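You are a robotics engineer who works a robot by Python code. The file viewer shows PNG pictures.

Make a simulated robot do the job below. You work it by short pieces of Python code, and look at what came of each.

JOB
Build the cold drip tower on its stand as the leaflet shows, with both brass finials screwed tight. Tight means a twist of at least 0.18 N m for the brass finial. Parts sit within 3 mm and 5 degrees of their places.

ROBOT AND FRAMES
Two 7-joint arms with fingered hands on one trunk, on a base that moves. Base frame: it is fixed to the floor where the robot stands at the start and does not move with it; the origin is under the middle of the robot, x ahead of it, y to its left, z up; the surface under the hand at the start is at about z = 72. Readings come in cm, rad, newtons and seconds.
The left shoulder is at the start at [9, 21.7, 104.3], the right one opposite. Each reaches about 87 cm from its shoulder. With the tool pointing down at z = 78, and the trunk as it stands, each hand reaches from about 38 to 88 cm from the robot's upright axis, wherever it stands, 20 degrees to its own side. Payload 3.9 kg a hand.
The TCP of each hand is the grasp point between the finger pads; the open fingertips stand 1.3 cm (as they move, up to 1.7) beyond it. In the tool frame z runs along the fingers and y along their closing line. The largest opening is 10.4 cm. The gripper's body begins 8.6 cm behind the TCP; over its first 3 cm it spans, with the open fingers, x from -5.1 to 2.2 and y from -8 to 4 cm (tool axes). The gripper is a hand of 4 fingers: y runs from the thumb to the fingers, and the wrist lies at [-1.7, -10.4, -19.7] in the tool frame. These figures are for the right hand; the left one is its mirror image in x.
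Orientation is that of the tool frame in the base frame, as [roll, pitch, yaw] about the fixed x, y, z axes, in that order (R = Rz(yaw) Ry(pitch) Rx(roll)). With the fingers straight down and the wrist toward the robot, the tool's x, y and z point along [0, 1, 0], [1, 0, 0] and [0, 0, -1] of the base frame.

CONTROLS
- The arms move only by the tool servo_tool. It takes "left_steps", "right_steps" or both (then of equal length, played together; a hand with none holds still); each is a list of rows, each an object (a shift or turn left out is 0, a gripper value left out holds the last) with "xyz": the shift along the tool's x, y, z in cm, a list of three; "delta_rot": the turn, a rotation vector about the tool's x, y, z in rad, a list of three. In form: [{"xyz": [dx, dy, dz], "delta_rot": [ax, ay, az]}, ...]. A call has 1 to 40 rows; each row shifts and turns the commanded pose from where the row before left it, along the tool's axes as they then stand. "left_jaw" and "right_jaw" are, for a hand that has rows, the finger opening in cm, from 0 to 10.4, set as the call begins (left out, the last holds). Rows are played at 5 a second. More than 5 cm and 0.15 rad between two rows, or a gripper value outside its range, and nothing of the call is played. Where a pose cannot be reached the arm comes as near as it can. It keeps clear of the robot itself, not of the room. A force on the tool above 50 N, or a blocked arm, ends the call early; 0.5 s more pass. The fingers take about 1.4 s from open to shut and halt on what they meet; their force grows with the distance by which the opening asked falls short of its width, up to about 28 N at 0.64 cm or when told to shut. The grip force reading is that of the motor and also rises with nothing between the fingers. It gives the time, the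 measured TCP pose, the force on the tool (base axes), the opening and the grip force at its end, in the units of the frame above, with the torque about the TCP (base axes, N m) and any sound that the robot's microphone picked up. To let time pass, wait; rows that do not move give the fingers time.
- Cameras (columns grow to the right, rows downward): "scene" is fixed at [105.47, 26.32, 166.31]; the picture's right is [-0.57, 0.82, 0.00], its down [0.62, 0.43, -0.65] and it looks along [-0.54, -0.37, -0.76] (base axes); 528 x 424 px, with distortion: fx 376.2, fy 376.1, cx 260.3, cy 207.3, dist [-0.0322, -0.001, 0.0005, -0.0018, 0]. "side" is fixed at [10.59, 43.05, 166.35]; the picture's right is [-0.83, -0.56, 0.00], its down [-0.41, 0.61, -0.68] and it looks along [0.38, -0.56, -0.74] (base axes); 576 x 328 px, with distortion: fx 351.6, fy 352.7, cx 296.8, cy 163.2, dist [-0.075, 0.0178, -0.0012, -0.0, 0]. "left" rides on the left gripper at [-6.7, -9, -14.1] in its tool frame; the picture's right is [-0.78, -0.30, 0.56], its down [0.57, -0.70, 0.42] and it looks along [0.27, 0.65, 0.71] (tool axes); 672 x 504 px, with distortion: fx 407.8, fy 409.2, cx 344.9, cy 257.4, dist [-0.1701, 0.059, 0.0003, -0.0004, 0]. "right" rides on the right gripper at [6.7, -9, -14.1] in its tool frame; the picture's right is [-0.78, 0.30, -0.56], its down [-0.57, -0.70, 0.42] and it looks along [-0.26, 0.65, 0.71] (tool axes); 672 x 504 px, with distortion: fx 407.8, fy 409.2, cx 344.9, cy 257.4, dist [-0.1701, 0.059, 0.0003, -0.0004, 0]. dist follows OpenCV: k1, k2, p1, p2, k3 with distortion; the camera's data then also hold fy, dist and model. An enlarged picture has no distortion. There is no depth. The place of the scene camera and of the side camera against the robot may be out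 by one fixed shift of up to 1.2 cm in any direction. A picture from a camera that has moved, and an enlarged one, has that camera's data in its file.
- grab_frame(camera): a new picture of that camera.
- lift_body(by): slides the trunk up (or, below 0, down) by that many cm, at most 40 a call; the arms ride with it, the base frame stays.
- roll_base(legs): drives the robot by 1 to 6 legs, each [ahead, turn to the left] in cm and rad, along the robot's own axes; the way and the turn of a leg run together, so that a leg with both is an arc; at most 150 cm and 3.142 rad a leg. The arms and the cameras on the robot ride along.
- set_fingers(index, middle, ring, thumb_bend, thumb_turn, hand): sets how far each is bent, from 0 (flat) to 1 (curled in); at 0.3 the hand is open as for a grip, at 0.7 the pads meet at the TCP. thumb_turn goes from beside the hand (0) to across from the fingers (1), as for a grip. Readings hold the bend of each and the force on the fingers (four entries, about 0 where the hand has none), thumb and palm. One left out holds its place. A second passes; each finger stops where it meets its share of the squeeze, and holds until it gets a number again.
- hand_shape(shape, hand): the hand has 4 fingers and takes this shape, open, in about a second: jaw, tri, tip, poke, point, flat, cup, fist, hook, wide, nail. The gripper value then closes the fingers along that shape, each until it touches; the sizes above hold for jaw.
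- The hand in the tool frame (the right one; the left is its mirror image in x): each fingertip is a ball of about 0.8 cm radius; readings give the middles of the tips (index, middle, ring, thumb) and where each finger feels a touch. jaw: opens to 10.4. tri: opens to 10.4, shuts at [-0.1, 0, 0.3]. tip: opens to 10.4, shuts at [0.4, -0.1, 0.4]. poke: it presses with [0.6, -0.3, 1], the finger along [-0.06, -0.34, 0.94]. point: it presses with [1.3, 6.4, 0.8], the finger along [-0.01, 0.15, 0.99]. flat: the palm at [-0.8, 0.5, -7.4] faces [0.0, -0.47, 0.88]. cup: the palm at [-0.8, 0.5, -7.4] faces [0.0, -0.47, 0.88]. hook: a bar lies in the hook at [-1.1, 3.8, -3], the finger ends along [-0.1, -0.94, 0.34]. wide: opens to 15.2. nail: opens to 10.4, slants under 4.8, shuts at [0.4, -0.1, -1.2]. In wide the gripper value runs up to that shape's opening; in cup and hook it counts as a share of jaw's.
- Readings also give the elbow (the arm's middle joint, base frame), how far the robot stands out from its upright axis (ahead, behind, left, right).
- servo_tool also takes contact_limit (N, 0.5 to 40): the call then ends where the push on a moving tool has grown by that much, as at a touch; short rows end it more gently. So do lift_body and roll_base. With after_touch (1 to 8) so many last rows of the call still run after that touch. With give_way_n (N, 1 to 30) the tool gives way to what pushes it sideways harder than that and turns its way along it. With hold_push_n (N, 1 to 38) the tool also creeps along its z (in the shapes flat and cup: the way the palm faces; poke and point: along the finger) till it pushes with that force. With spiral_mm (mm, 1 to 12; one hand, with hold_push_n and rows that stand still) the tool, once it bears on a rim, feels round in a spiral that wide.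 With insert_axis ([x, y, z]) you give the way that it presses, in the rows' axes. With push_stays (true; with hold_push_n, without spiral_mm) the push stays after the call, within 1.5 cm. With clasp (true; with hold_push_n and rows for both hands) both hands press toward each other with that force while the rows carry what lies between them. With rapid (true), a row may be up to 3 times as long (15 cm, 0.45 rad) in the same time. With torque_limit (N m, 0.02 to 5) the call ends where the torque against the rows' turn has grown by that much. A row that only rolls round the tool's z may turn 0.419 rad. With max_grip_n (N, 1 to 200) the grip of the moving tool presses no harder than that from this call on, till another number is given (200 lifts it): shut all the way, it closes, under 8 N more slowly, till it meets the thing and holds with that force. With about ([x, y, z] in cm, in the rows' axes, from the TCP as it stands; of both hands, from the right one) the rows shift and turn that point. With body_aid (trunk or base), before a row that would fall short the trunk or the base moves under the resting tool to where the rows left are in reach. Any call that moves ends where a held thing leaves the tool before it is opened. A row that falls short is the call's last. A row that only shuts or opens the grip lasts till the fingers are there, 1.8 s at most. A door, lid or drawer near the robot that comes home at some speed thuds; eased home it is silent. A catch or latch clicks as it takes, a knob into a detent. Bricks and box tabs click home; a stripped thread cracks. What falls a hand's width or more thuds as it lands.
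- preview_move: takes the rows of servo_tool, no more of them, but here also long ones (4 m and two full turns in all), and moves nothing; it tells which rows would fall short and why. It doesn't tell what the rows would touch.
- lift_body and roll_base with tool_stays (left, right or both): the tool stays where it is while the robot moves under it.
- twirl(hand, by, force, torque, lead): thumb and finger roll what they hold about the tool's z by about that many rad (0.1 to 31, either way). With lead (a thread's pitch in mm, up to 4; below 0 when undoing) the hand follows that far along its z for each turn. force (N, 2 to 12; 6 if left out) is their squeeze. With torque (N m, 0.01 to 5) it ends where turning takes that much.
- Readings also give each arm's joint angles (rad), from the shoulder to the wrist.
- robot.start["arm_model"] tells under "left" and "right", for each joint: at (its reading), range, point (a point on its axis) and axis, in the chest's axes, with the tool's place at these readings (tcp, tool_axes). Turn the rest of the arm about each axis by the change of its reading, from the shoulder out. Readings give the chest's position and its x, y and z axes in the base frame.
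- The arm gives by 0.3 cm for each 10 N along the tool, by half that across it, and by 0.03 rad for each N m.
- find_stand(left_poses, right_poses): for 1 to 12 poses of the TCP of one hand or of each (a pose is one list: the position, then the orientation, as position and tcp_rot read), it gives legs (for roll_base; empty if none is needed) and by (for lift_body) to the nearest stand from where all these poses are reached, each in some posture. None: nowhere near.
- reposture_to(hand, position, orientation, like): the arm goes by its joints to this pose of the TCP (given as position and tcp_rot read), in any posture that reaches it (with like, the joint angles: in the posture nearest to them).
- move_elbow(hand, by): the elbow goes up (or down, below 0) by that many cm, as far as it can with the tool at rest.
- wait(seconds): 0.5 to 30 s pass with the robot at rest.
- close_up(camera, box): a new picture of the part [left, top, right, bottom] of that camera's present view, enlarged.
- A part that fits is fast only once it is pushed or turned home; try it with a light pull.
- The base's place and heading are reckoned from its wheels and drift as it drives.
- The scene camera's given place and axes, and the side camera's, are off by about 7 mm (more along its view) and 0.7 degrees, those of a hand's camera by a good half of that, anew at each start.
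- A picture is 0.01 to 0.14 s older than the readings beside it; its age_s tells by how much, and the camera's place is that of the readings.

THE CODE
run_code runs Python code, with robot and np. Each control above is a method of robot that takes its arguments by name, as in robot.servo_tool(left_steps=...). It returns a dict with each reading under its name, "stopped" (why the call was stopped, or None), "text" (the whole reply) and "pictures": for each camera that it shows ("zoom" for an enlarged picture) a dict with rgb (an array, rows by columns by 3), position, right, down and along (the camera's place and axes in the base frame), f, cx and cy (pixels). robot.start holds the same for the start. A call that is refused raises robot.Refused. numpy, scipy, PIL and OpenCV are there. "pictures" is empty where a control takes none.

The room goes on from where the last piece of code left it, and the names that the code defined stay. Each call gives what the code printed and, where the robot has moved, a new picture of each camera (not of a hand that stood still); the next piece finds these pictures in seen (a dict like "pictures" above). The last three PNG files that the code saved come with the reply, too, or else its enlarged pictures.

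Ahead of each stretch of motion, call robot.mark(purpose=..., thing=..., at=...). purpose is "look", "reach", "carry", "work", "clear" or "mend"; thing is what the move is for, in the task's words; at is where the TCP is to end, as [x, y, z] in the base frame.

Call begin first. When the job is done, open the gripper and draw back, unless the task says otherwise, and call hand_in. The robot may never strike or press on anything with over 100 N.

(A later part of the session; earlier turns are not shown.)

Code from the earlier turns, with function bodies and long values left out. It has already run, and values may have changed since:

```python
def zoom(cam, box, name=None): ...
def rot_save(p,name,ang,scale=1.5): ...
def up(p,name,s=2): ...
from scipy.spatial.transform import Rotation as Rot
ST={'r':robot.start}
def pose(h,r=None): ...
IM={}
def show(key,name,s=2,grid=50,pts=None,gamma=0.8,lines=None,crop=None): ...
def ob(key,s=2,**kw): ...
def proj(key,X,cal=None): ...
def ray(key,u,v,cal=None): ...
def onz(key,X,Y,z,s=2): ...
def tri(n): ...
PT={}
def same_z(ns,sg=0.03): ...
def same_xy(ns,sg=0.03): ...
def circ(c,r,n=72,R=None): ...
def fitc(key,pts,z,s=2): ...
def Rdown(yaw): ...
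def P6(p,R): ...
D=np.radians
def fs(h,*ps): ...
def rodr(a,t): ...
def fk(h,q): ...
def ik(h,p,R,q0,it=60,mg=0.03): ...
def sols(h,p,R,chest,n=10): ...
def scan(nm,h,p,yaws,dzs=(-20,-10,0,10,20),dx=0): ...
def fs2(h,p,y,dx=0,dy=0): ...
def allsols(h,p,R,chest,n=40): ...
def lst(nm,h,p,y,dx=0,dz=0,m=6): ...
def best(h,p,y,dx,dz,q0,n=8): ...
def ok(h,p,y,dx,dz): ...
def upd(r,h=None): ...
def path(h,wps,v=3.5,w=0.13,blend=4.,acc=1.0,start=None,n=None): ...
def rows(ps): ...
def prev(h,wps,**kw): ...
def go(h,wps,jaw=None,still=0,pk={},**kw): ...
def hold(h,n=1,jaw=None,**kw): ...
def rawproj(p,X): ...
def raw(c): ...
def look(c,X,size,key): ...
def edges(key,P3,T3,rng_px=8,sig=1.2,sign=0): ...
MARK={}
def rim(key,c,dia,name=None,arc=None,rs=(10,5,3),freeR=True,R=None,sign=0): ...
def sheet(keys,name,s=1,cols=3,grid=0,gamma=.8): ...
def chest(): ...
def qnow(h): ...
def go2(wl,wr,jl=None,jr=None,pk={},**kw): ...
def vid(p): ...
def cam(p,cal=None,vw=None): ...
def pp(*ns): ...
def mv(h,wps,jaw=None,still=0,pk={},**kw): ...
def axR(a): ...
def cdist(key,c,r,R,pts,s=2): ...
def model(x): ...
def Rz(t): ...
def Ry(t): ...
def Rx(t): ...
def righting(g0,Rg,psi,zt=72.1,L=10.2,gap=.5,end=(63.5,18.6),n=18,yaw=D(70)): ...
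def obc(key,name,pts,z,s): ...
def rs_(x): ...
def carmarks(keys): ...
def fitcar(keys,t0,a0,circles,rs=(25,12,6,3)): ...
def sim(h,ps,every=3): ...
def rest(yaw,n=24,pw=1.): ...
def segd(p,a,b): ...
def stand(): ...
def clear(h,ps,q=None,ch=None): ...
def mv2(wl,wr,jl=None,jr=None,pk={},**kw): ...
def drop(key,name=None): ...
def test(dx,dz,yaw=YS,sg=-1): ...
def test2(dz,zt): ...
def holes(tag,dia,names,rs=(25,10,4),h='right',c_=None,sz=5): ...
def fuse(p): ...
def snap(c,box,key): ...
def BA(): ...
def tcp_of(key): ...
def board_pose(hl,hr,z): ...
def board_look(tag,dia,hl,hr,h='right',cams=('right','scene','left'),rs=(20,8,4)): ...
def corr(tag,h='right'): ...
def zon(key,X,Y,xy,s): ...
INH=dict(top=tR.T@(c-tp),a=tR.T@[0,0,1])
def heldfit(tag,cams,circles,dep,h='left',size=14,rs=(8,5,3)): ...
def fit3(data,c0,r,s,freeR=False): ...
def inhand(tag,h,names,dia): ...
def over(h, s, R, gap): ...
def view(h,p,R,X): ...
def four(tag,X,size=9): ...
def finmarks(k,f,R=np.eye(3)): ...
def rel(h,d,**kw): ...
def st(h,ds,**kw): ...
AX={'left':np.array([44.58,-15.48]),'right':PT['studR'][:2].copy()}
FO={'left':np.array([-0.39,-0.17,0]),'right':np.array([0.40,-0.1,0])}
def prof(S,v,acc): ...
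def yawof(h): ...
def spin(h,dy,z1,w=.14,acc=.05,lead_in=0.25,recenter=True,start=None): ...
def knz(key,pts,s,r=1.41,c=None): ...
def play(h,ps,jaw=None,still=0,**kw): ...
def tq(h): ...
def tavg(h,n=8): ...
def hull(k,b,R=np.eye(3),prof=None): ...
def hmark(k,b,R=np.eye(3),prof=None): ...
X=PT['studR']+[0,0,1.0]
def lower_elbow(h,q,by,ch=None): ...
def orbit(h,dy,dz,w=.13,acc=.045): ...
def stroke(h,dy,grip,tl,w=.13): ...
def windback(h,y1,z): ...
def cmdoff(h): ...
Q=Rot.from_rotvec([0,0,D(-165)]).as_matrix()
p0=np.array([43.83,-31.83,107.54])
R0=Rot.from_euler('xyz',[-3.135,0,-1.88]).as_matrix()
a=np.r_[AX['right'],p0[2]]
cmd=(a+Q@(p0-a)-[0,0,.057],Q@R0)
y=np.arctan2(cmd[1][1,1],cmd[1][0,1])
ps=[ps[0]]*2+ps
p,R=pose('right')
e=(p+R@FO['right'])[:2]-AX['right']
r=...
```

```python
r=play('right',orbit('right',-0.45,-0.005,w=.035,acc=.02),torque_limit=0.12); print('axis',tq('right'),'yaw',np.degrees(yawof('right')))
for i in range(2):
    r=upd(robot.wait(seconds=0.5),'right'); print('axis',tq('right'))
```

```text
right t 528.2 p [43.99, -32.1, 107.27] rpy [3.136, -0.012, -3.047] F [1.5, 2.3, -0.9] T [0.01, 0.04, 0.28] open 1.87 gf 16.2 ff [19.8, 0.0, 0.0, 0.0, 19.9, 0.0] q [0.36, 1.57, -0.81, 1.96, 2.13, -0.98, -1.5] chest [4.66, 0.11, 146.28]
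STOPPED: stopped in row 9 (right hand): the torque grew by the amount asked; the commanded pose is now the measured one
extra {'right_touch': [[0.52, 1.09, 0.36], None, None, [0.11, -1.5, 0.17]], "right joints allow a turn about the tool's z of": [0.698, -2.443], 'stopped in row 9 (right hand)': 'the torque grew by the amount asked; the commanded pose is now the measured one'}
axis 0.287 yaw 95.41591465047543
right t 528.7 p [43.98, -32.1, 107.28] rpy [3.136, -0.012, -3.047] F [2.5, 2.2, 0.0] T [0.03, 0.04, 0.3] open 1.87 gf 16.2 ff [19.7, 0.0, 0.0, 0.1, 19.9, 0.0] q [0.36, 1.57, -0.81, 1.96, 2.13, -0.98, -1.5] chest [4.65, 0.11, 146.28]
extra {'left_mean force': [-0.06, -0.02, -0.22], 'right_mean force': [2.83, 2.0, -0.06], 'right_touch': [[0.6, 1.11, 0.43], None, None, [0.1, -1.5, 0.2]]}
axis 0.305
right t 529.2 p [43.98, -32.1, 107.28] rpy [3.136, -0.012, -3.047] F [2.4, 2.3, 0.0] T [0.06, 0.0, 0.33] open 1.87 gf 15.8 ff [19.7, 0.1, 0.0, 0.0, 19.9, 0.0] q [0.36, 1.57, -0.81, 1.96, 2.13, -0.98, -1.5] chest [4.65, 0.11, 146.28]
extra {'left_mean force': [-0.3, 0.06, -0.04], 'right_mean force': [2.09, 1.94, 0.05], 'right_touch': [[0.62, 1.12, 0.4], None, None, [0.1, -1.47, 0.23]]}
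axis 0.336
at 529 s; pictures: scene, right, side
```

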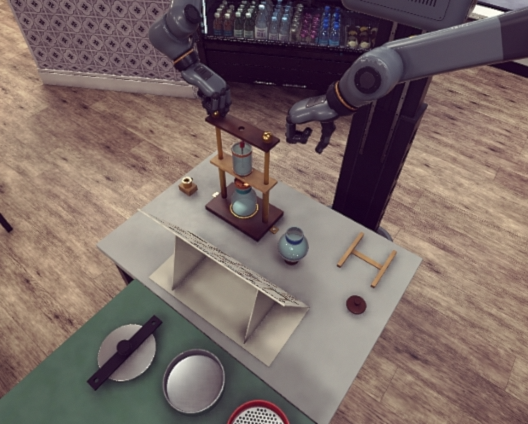

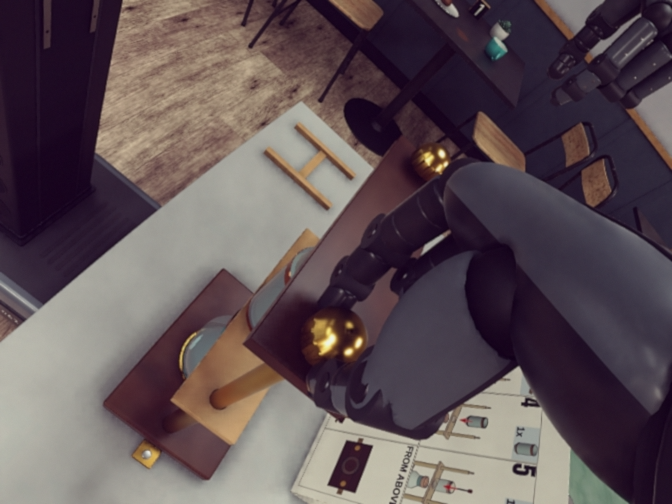

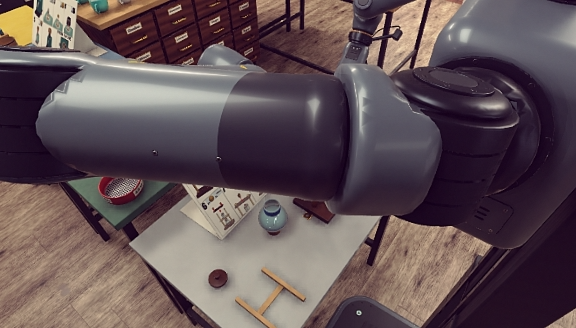

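```python
robot.mark(purpose='clear',thing='right brass finial',at=[44.0,-32.5,111.5])
r=hold('right',3,jaw=4.4)
assert r['right_opening']>3.6
p,R=pose('right'); RV=Rdown(D(84)); vt=PT['vaTop']
robot.mark(purpose='reach',thing='brass valve',at=[47.1,-45.6,76.2])
wp=[((p[0],p[1]-.2,112.2),None),((46,-44,112.5),RV),((47.2,-49,104),RV)]
pk=dict(v=2.4,acc=0.35,w=0.12,blend=3); a=clear('right',path('right',wp,**pk)); print(np.round(a[:,:3],1).tolist())
r=mv('right',wp,pk=pk)
r=upd(robot.hand_shape(shape='tri',hand='right'),'right')
r=upd(robot.lift_body(by=-9,tool_stays='left'))
look('right',vt,9,'R80'); look('scene',vt,6,'sc80'); look('left',vt,6,'L80'); look('side',vt,6,'sd80')
sheet(['sc80','L80','R80','sd80'],'a.png',s=1.25,cols=2,gamma=.7)
```

```text
right t 530.9 p [43.96, -32.13, 107.29] rpy [3.137, -0.009, -3.056] F [0.9, -0.2, 0.0] T [0.01, 0.0, -0.01] open 4.34 gf 0.1 ff [0.0, 0.1, 0.0, 0.0, 0.1, 0.0] q [0.36, 1.57, -0.81, 1.96, 2.13, -0.97, -1.5] chest [4.41, -0.07, 146.21]
extra {'left_mean force': [-0.1, -0.16, 0.26], 'right_mean force': [0.4, 0.49, 0.4], "right joints allow a turn about the tool's z of": [0.698, -2.443]}
min link-axis to post 20.9 max err 0.02 min|q6| 0.97 max q step 0.08 end q [ 0.37  1.43 -0.79  1.33  2.26 -1.19 -1.82] elbow [ 19. -50. 142.]
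[[44.0, -32.1, 107.5], [44.0, -32.2, 108.1], [44.0, -32.2, 109.0], [44.0, -32.3, 110.2], [44.0, -32.7, 111.4], [44.2, -33.9, 112.2], [44.6, -36.1, 112.3], [45.0, -38.4, 112.4], [45.4, -40.6, 112.4], [45.8, -42.8, 112.2], [46.1, -44.5, 111.2], [46.4, -45.7, 109.5], [46.7, -46.7, 107.9], [46.8, -47.5, 106.5], [47.0, -48.1, 105.5], [47.1, -48.6, 104.7], [47.2, -48.9, 104.2], [47.2, -49.0, 104.0]]
right t 534.8 p [47.25, -48.97, 104.08] rpy [3.137, -0.001, 3.038] F [0.1, -0.5, 0.0] T [-0.01, -0.02, -0.02] open 4.34 gf 0.2 ff [0.1, 0.0, 0.0, 0.1, 0.0, 0.0] q [0.37, 1.44, -0.78, 1.32, 2.27, -1.2, -1.82] chest [4.41, -0.1, 145.91]
extra {"right joints allow a turn about the tool's z of": [1.047, -1.745]}
right t 535.7 p [47.24, -48.96, 104.11] rpy [3.137, 0.001, 3.038] F [0.2, 0.3, 0.0] T [0.01, -0.01, 0.02] open 9.2 gf 0.1 ff [0.0, 0.0, 0.1, 0.0, 0.1, 0.0] q [0.37, 1.44, -0.78, 1.33, 2.27, -1.2, -1.82] chest [4.4, -0.09, 145.91]
left t 537.7 p [50.1, -2.19, 115.14] rpy [3.14, -0.003, 0.212] F [0.7, 0.3, 0.0] T [0.02, -0.01, -0.05] open 4.22 gf 0.1 ff [0.0, 0.0, 0.0, 0.1, 0.1, 0.0] q [1.7, 1.08, -1.72, 2.23, 1.57, -0.52, 0.12] chest [4.41, 0.03, 137.47]
right t 537.7 p [47.35, -49.07, 95.05] rpy [3.137, 0.001, 3.038] F [0.7, 0.5, -0.7] T [0.02, 0.01, -0.01] open 9.52 gf 0.0 ff [0.1, 0.0, 0.1, 0.1, 0.0, 0.0] q [0.38, 1.43, -0.8, 1.31, 2.27, -1.2, -1.83] chest [4.41, 0.03, 137.47]
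at 538 s; pictures: scene, right, side, a.png
```

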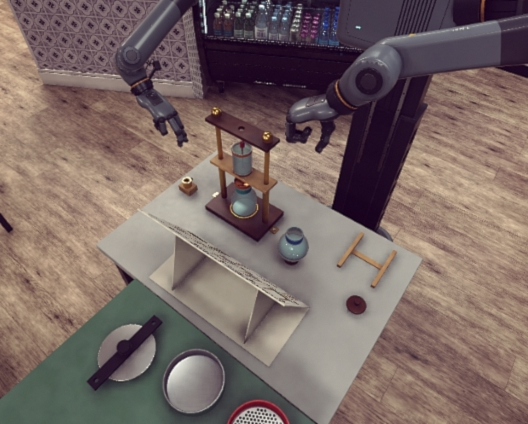

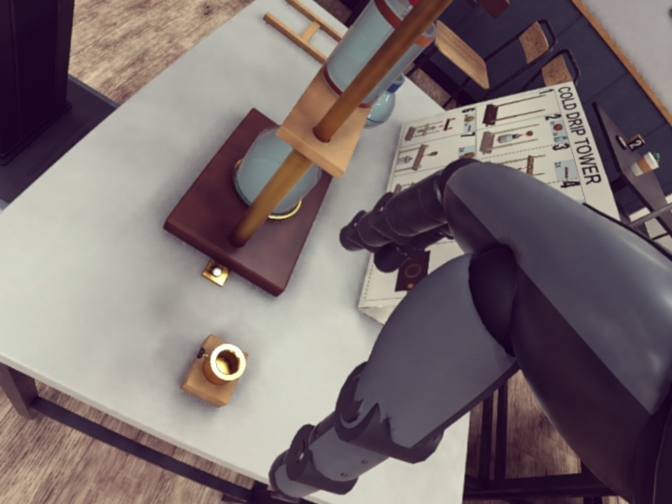

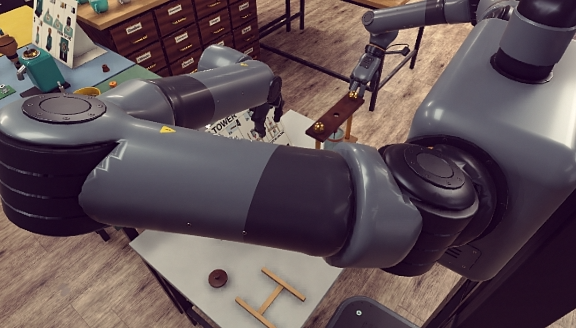

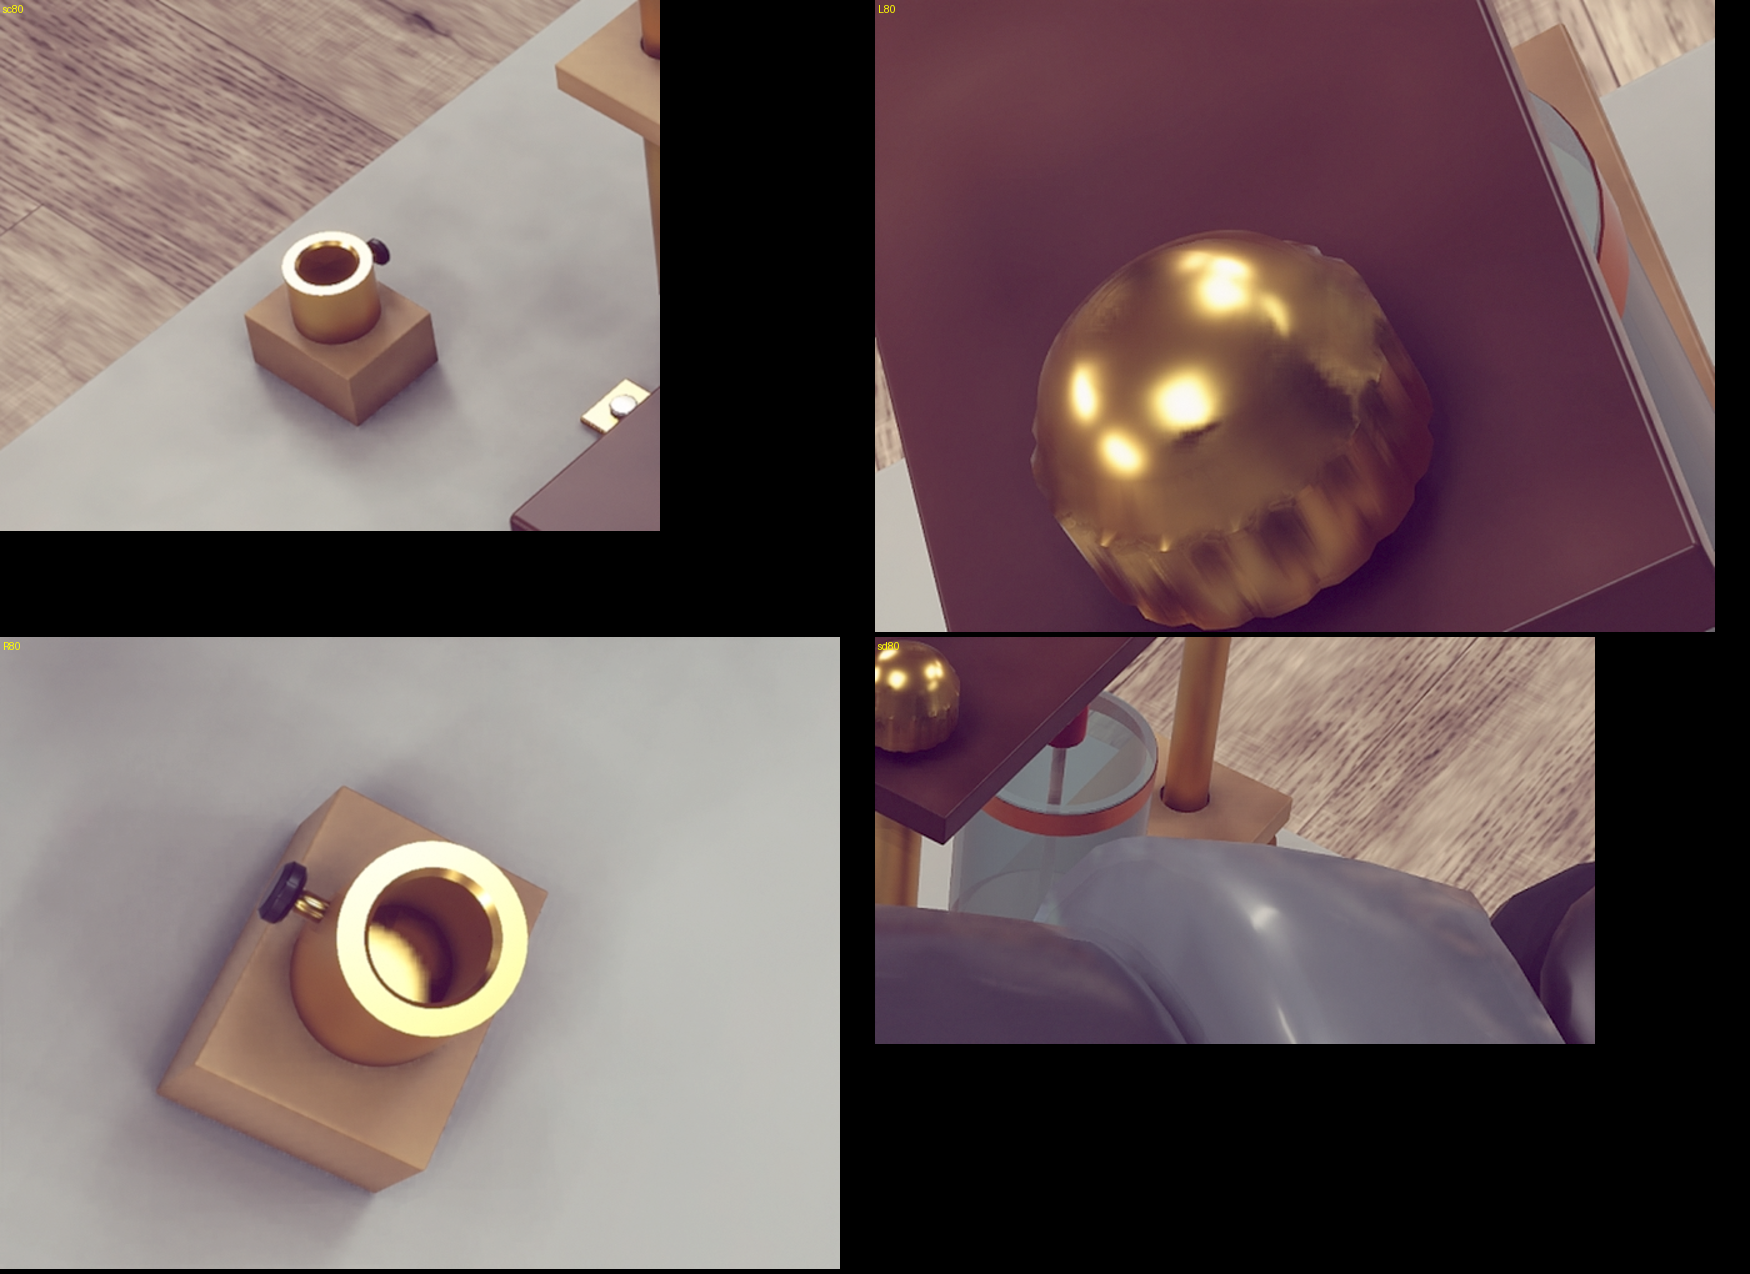

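```python
rim('R80',vt,3.05,name='vaTop',rs=(16,7,3)); rim('sc80',vt,3.05,name='vaTop',rs=(8,4,3))
ob('R80',s=1.25,vaKnob=(283,892.5-637.5)); ob('sc80',s=1.25,vaKnob=(378,251.5))
BA(); pp('vaTop','vaKnob'); vt=PT['vaTop']; d=PT['vaKnob']-vt; print('knob heading',np.degrees(np.arctan2(d[1],d[0])),np.degrees(stand()[1]))
k=onz('R80',283,892.5-637.5,75.7,1.25); c=rim('R80',vt,3.05,rs=(6,3))[0]; print(k,np.degrees(np.arctan2(*(k-c)[[1,0]])))
a_,b_=onz('R80',342,787-637.5,74.5,1.25),onz('R80',547,892-637.5,74.5,1.25); c_,d_=onz('R80',196,1062-637.5,74.5,1.25),onz('R80',425,1169-637.5,74.5,1.25)
print(a_,b_,c_,d_,np.degrees(np.arctan2(*(a_-b_)[[1,0]])),np.degrees(np.arctan2(*(c_-d_)[[1,0]])))
print([k for k in IM if 'lf' in k.lower() or 'leaf' in k.lower()])
def lfpt(u,v): return PT['lfBL']+(PT['lfBR']-PT['lfBL'])*u+(PT['lfTL']-PT['lfBL'])*v
for i,(u,v) in enumerate([(.3,.25),(.5,.25),(.7,.25),(.88,.25)]): look('left',lfpt(u,v),13,'lf%d'%i)
sheet(['lf0','lf1','lf2','lf3'],'a.png',s=1.25,cols=2,gamma=.8)
```

```text
R80 vaTop [ 47.136 -45.573  76.793] dia 3.013 inl 1.00
sc80 vaTop [ 47.132 -45.58   76.793] dia 3.008 inl 1.00
rms 0.68 [('s_board', 'glTop', [0.1, -3.1]), ('l0_car', 'lidTop', [3.5, -0.1]), ('l0_car', 'lfBL', [-3.1, 1.1]), ('d_lf', 'lfTR', [-3.5, 0.5])]
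left [ 0.124  0.181 -0.261] [-0.049 -0.02   0.128]
right [ 0.073 -0.088 -0.111] [-0.344  0.191  0.317]
vaTop [ 47.153 -45.548  76.847]
vaKnob [ 44.963 -45.433  75.676]
knob heading 176.98638443078733 -2.676073601807705
R80 None [ 47.161 -45.545  76.847] dia 3.010 inl 1.00
[ 44.95  -45.447  75.7  ] 177.46223303189808
[ 45.275 -43.02   74.5  ] [ 49.21  -43.178  74.5  ] [ 45.05  -47.912  74.5  ] [ 48.997 -48.104  74.5  ] 177.70347078494757 177.2197222025877
['s_shelf', 'r0_shelf', 'd_shelf', 'l0_lf', 'r0_lf', 'r0_lf2', 'd_lf', 'l1_lf', 'l2_lf', 'r2_lf', 'r3_lf', 'l6_lf']
at 540 s; pictures: a.png
```

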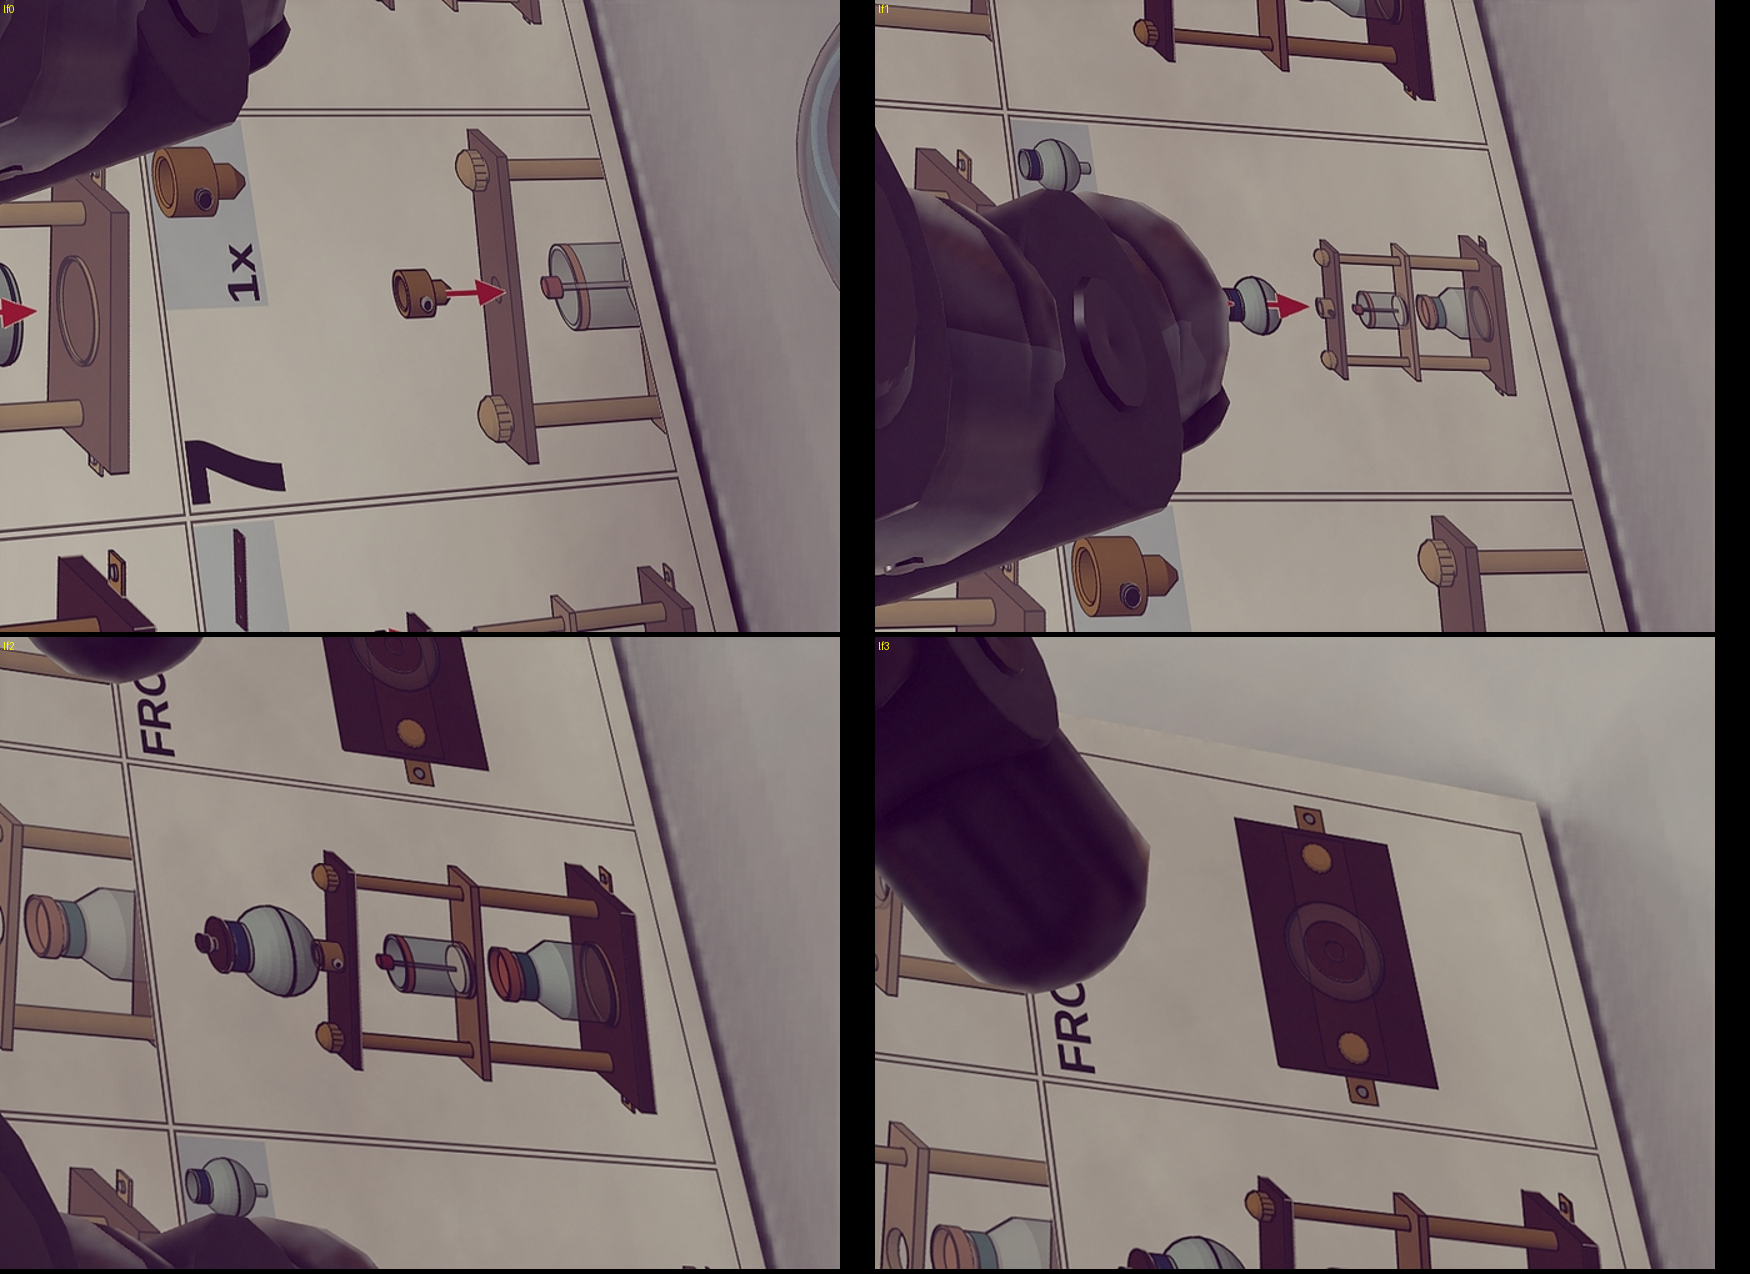

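```python
print(INH)
RV=Rdown(D(87.4)); VO=np.array([-0.08,0.05,0]); pv=np.r_[vt[:2],76.25]-RV@VO
wp=[((pv[0],pv[1]-0.3,84),RV),(pv+[0,0,3],RV)]
pk=dict(v=2.2,acc=0.3,w=0.12,blend=4); a=clear('right',path('right',wp,**pk))
r=mv('right',wp,jaw=5.2,pk=pk)
look('right',vt+[0,0,.5],9,'R81'); look('scene',vt+[0,0,1.5],8,'sc81')
rim('R81',vt,3.01,name='vaTop',rs=(16,7,3)); BA(); vt=PT['vaTop']; p,R=tcp_of('R81'); print(p,'valve in tool',R.T@(vt-p)); print(ST['r']['right_fingertips'])
sheet(['sc81','R81'],'a.png',s=1.25,cols=2,gamma=.7)
```

```text
{'top': array([-0.111, -0.078, -0.927]), 'a': array([-0.001,  0.004, -1.   ])}
min link-axis to post 17.4 max err 0.02 min|q6| 1.16 max q step 0.07 end q [ 0.47  0.94 -0.88  0.76  2.09 -1.19 -2.09] elbow [ 25. -43. 122.]
right t 545.6 p [46.86, -45.49, 79.31] rpy [3.141, 0.002, 3.089] F [-0.6, 0.1, -0.1] T [-0.02, -0.01, 0.01] open 5.19 gf 0.0 ff [0.0, 0.0, 0.1, 0.0, 0.0, 0.1] q [0.43, 0.95, -0.83, 0.81, 2.06, -1.18, -2.06] chest [4.41, 0.04, 137.47]
extra {"right joints allow a turn about the tool's z of": [1.745, -0.524]}
R81 vaTop [ 47.119 -45.551  76.847] dia 2.993 inl 0.93
rms 0.68 [('s_board', 'glTop', [0.1, -3.1]), ('l0_car', 'lidTop', [3.5, -0.1]), ('l0_car', 'lfBL', [-3.1, 1.1]), ('d_lf', 'lfTR', [-3.5, 0.5])]
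left [ 0.123  0.181 -0.263] [-0.048 -0.019  0.129]
right [ 0.074 -0.086 -0.114] [-0.344  0.19   0.319]
[ 46.897 -45.443  79.278] valve in tool [-0.251 -0.093  2.438]
[[1.03, 3.42, 0.38], [-1.07, 3.42, 0.4], [-2.99, -0.69, -5.43], [0.01, -3.43, 0.33]]
at 546 s; pictures: scene, right, side, a.png
```

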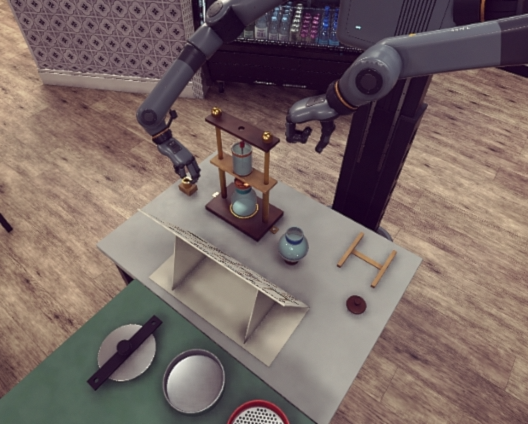

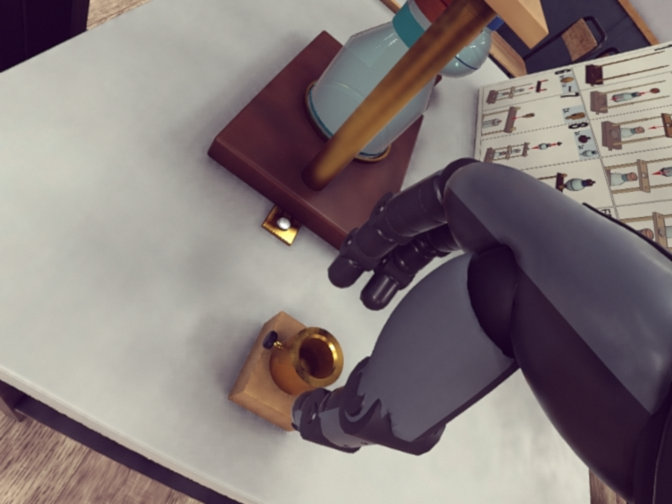

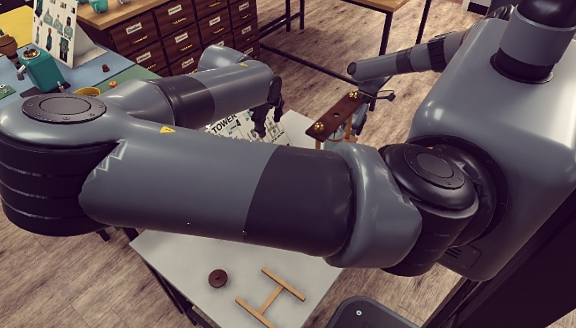

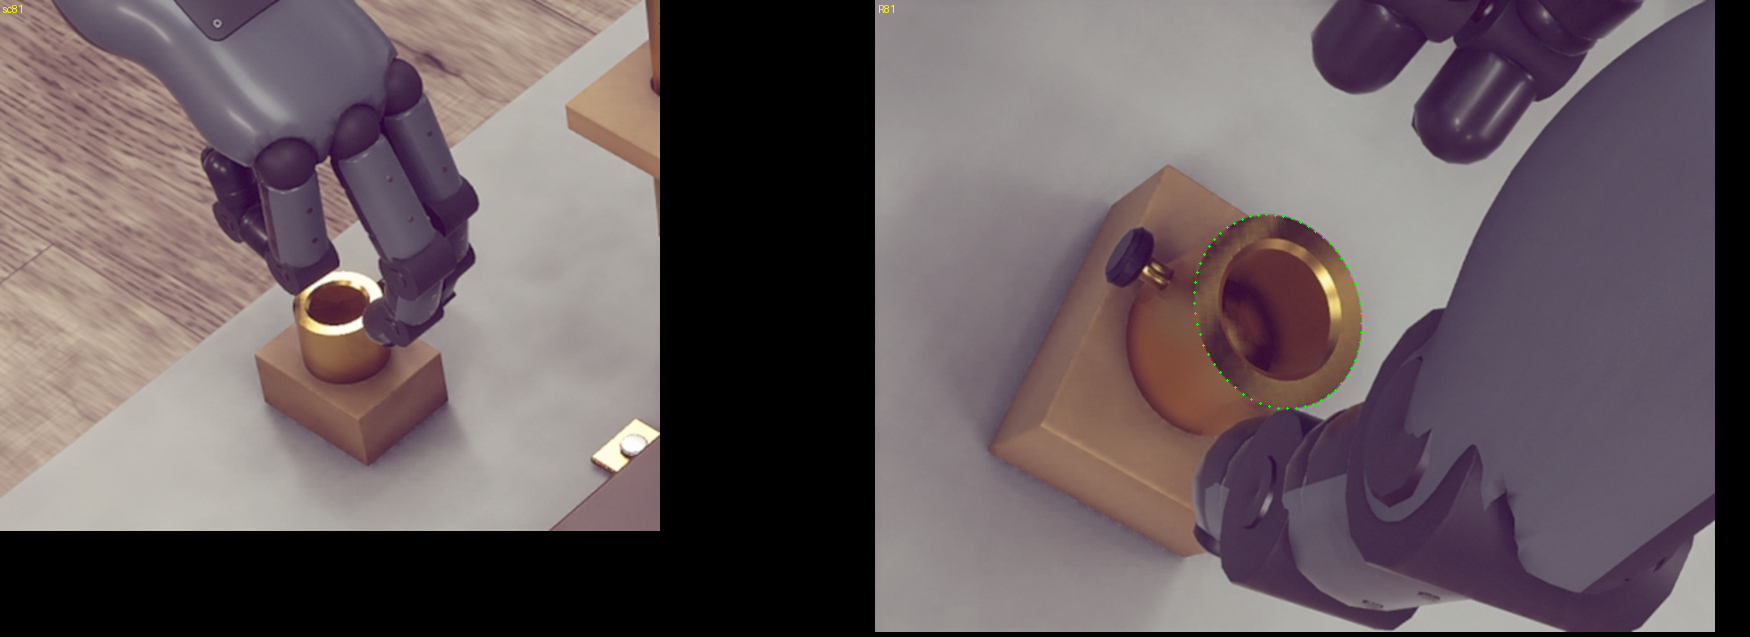

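```python
p,R=pose('right'); r=rel('right',R@np.array([-0.2,-0.09,3.02]),pk=dict(v=.9,acc=.3),contact_limit=3)
if not r['stopped']:
    r=hold('right',6,jaw=0,max_grip_n=10)
look('right',vt,9,'R82'); look('scene',vt,8,'sc82')
c,_=rim('R82',vt,3.0,rs=(16,7,3)); p,R=tcp_of('R82'); print('valve top in tool',R.T@(c-p))
sheet(['sc82','R82'],'a.png',s=1.25,cols=2,gamma=.7)
```

```text
right t 549.0 p [47.04, -45.48, 76.36] rpy [-3.134, -0.003, 3.096] F [0.1, -0.4, 0.0] T [-0.01, -0.01, 0.04] open 5.18 gf 0.0 ff [0.0, 0.1, 0.0, 0.1, 0.0, 0.0] q [0.48, 0.68, -0.37, 0.45, 1.58, -1.34, -2.19] chest [4.55, -0.05, 137.2]
extra {"right joints allow a turn about the tool's z of": [4.189, 0.0]}
right t 551.9 p [46.99, -45.46, 76.36] rpy [-3.138, -0.004, 3.096] F [-1.1, 1.0, -0.8] T [0.05, 0.0, 0.0] open 2.07 gf 9.9 ff [6.7, 4.2, 0.0, 0.0, 8.9, 0.0] q [0.48, 0.68, -0.37, 0.45, 1.58, -1.34, -2.19] chest [4.5, -0.07, 137.2]
extra {'left_mean force': [-0.02, -0.05, -0.12], 'right_mean force': [-0.29, 0.76, -0.08], 'right_touch': [[0.44, 1.21, 0.37], [-1.0, 1.2, 0.42], None, [-0.07, -1.57, 0.32]], "right joints allow a turn about the tool's z of": [4.189, 0.0]}
R82 None [ 46.945 -45.678  76.841] dia 2.580 inl 0.32
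valve top in tool [ 0.003 -0.156 -0.542]
at 552 s; pictures: scene, right, side, a.png
```

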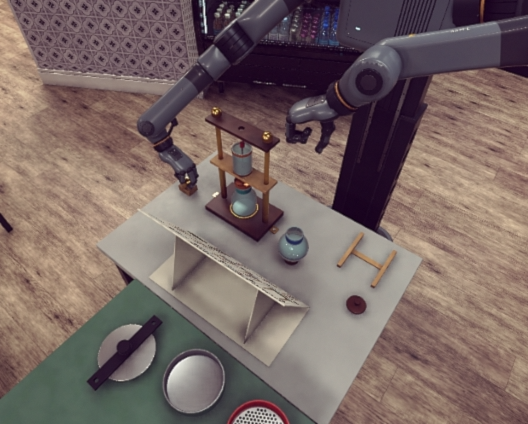

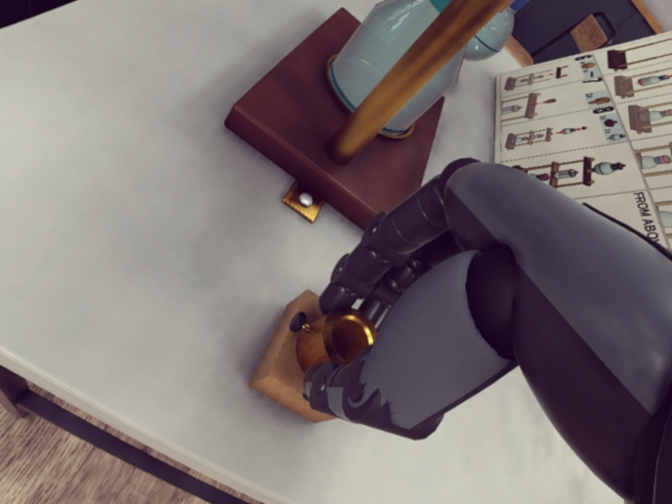

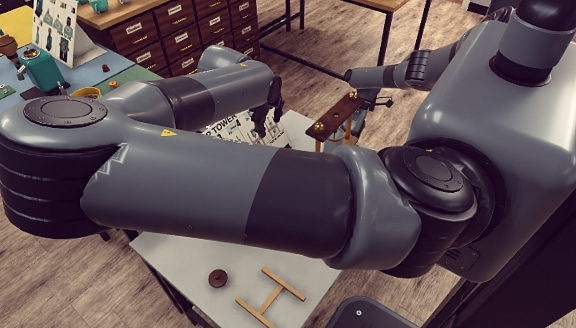

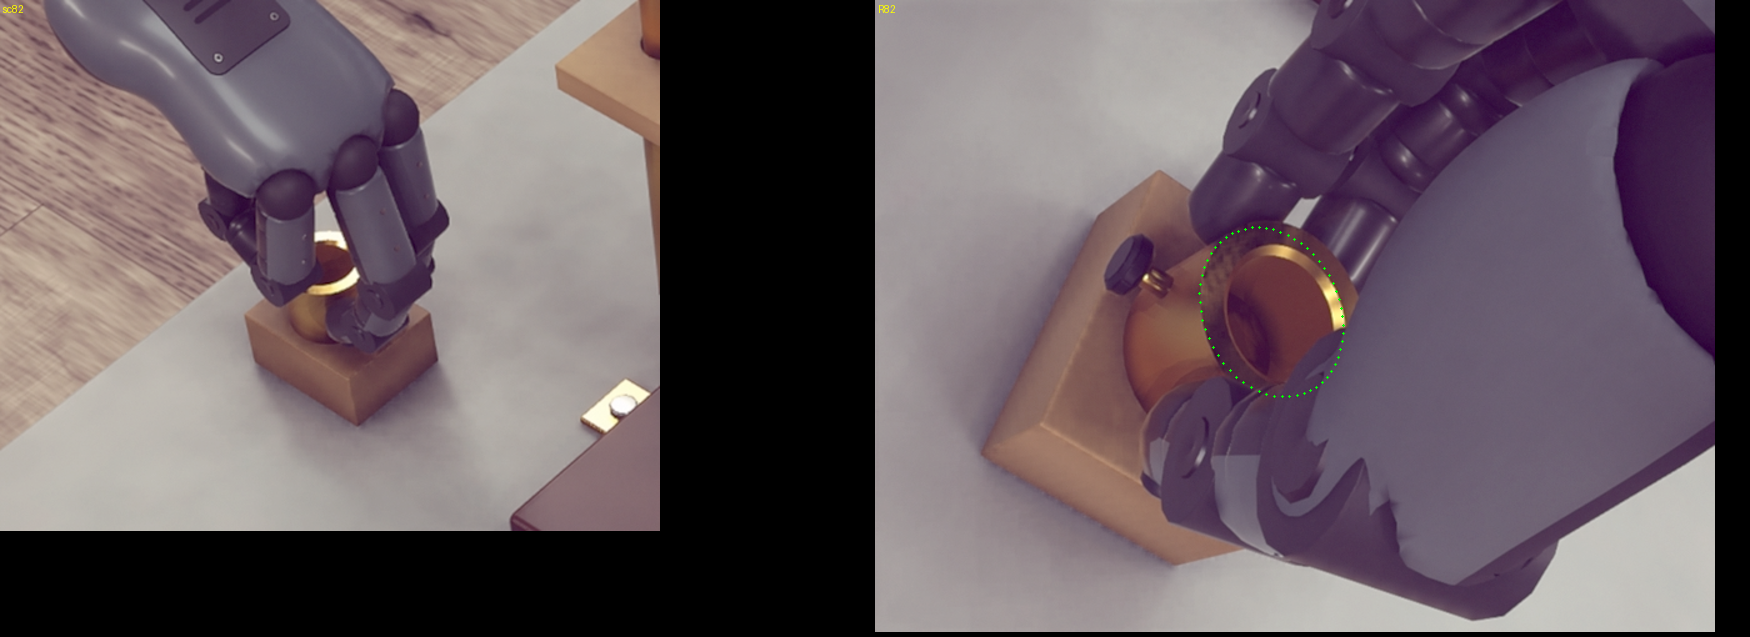

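```python
robot.mark(purpose='carry',thing='brass valve',at=[44.2,-23.9,107.8])
r=rel('right',(0,0,4),pk=dict(v=.7,acc=.15))
p,R=pose('right')
look('right',p,7,'R83'); look('scene',vt+[0,0,1],8,'sc83')
sheet(['sc83','R83'],'a.png',s=1.25,cols=2,gamma=.7)
C=np.r_[PT['tbHole'][:2],106.]
wp=[((47.3,-46,114.5),RV),((45,-28,114.5),RV),(C+[0,0,5.8]-RV@np.array([-.15,-.1,0]),RV)]
pk=dict(v=2.8,acc=0.35,w=0.12,blend=5); ps=path('right',wp,**pk); a=clear('right',ps); print(len(ps)); print(np.round(a[::2],2)); print(robot.preview_move(right_steps=rows(ps))['text'])
```

```text
right t 554.2 p [47.01, -45.65, 80.1] rpy [-3.138, -0.002, 3.096] F [0.6, -0.7, -1.1] T [0.01, 0.02, 0.01] open 2.06 gf 10.0 ff [5.7, 4.2, 0.0, 0.1, 9.4, 0.0] q [0.26, 0.82, -0.32, 0.91, 1.6, -1.36, -1.96] chest [4.5, -0.09, 137.2]
extra {'right_touch': [[0.44, 1.09, 0.38], [-1.13, 1.13, 0.38], None, [-0.2, -1.53, 0.3]], "right joints allow a turn about the tool's z of": [4.887, -1.571]}
min link-axis to post 17.1 max err 0.01 min|q6| 1.26 max q step 0.08 end q [-0.03  1.33 -0.01  2.32  1.84 -1.26 -0.85] elbow [ 14. -50. 130.]
30
[[ 47.01 -45.65  80.34   0.26   0.81  -0.32   0.92   1.6   -1.36  -1.96  21.42 -42.29 118.31  17.14   0.  ]
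 [ 47.02 -45.67  81.82   0.23   0.85  -0.3    1.     1.62  -1.37  -1.91  20.33 -43.13 118.72  17.48   0.  ]
 [ 47.05 -45.7   84.65   0.17   0.91  -0.27   1.14   1.64  -1.39  -1.83  18.72 -44.48 119.65  18.04   0.  ]
 [ 47.08 -45.74  88.83   0.11   0.99  -0.21   1.3    1.68  -1.42  -1.74  17.   -46.07 121.22  19.01   0.  ]
 [ 47.13 -45.79  94.12   0.05   1.08  -0.14   1.45   1.74  -1.46  -1.64  15.51 -47.65 123.37  20.91   0.  ]
 [ 47.17 -45.85  99.51   0.     1.16  -0.05   1.56   1.81  -1.5   -1.56  14.53 -48.89 125.64  23.67   0.  ]
 [ 47.22 -45.9  104.91  -0.03   1.24   0.05   1.63   1.89  -1.55  -1.48  13.95 -49.81 127.9   27.08   0.  ]
 [ 47.26 -45.93 110.27  -0.04   1.31   0.14   1.68   1.96  -1.61  -1.42  13.73 -50.47 130.06  30.82   0.  ]
 [ 47.05 -44.09 113.77  -0.07   1.35   0.22   1.76   2.02  -1.62  -1.33  13.29 -50.79 131.33  32.51   0.  ]
 [ 46.47 -39.47 114.5   -0.11   1.35   0.25   1.91   2.02  -1.55  -1.21  12.55 -50.84 131.4   30.93   0.  ]
 [ 45.78 -34.12 114.5   -0.12   1.35   0.23   2.07   2.    -1.47  -1.09  12.41 -50.81 131.24  28.15   0.  ]
 [ 45.16 -29.33 114.42  -0.09   1.35   0.16   2.19   1.97  -1.38  -0.97  12.98 -50.77 131.17  26.28   0.  ]
 [ 44.58 -26.18 113.35  -0.06   1.34   0.08   2.27   1.91  -1.32  -0.9   13.49 -50.67 130.82  24.46   0.  ]
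 [ 44.16 -24.39 112.22  -0.04   1.33   0.02   2.3    1.86  -1.28  -0.86  13.8  -50.55 130.4   23.07   0.  ]
 [ 44.01 -23.72 111.8   -0.03   1.33  -0.01   2.32   1.84  -1.26  -0.85  13.94 -50.49 130.21  22.58   0.  ]]
every row is in reach
right fingertips at the last pose, as now bent (base frame): [[43.2, -21.8, 111.5], [45.1, -21.8, 111.5], [46.9, -24.1, 118.3], [43.9, -25.7, 111.6]]
at 554 s; pictures: scene, right, side, a.png
```

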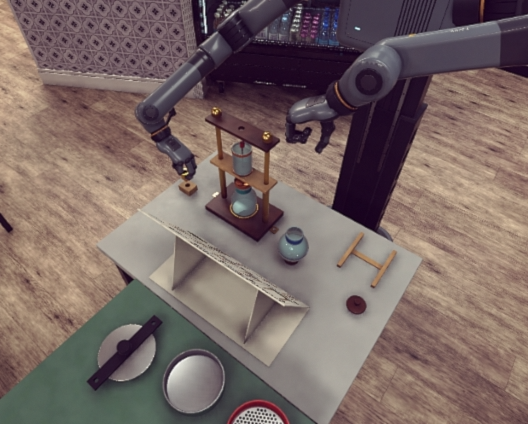

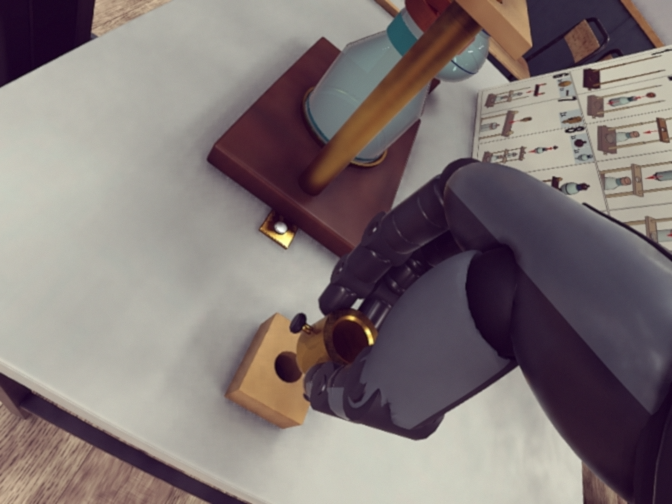

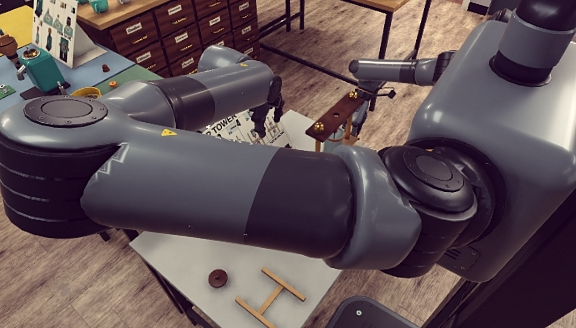

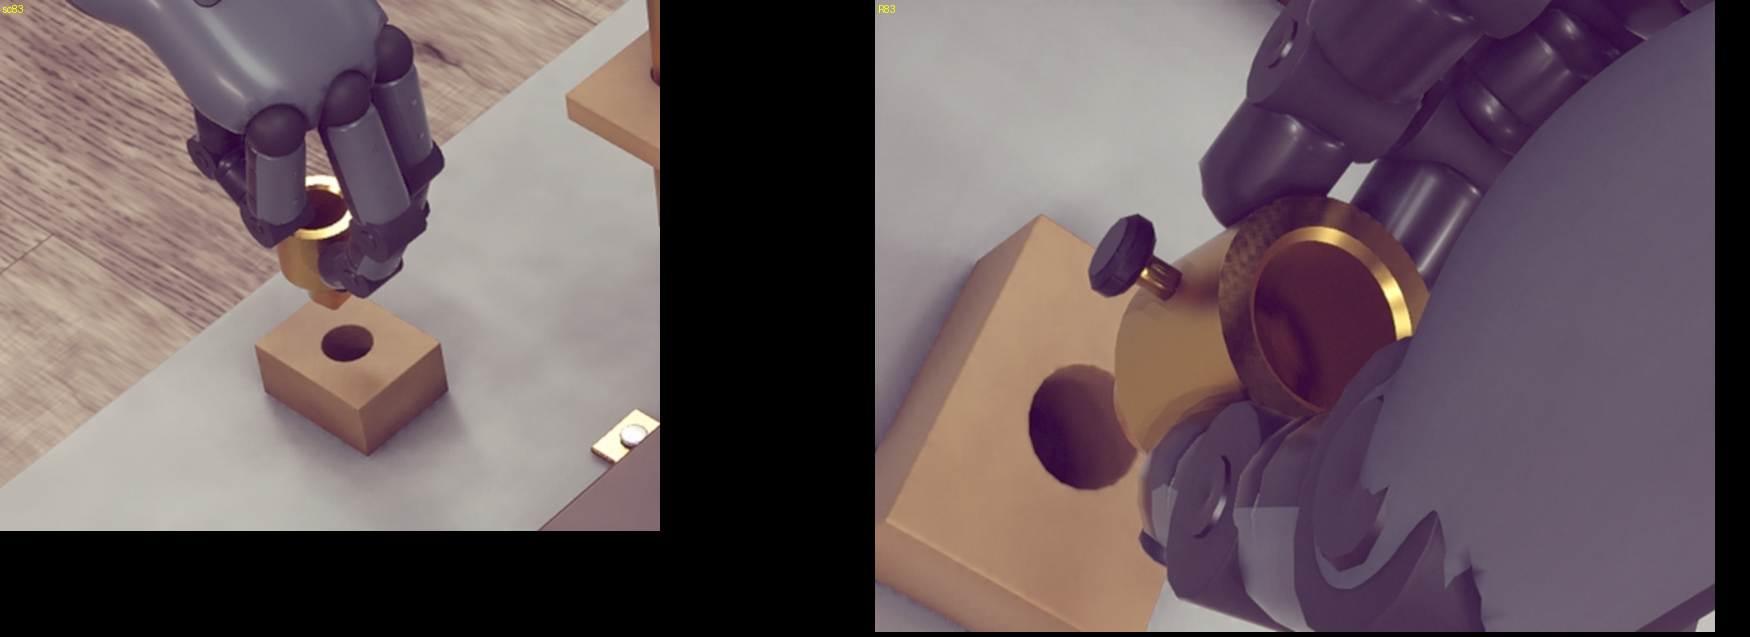

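```python
r=mv('right',wp,pk=pk)
X=C+[0,0,3]
look('right',X,8,'R84'); look('left',X,8,'L84'); look('scene',X,6,'sc84'); look('side',X,6,'sd84')
VP=[(-2.0,.25),(-1.2,.78),(0,.78),(0,1.5),(2.3,1.5)]
p,R=tcp_of('R84'); b=p+R@np.array([-.2,-.12,1.82]); print(b-C)
for k in('R84','L84','sc84','sd84'): MARK[k]=[proj(k,circ(b+[0,0,z],r_,40)) for z,r_ in VP]+[proj(k,circ(C,.865,30))]
sheet(['sc84','L84','R84','sd84'],'a.png',s=1.25,cols=2,gamma=.7)
```

```text
right t 560.5 p [43.91, -23.45, 111.94] rpy [-3.139, 0.005, 3.097] F [-0.8, 0.9, -1.8] T [-0.01, 0.02, 0.01] open 2.03 gf 10.1 ff [5.1, 5.8, 0.1, 0.0, 10.0, 0.1] q [-0.04, 1.35, -0.0, 2.33, 1.85, -1.24, -0.84] chest [4.51, -0.08, 137.19]
extra {'right_touch': [[0.5, 1.19, 0.3], [-0.95, 1.21, 0.37], None, [-0.1, -1.57, 0.26]], "right joints allow a turn about the tool's z of": [0.524, -2.793]}
[0.022 0.229 4.102]
at 560 s; pictures: scene, right, side, a.png
```

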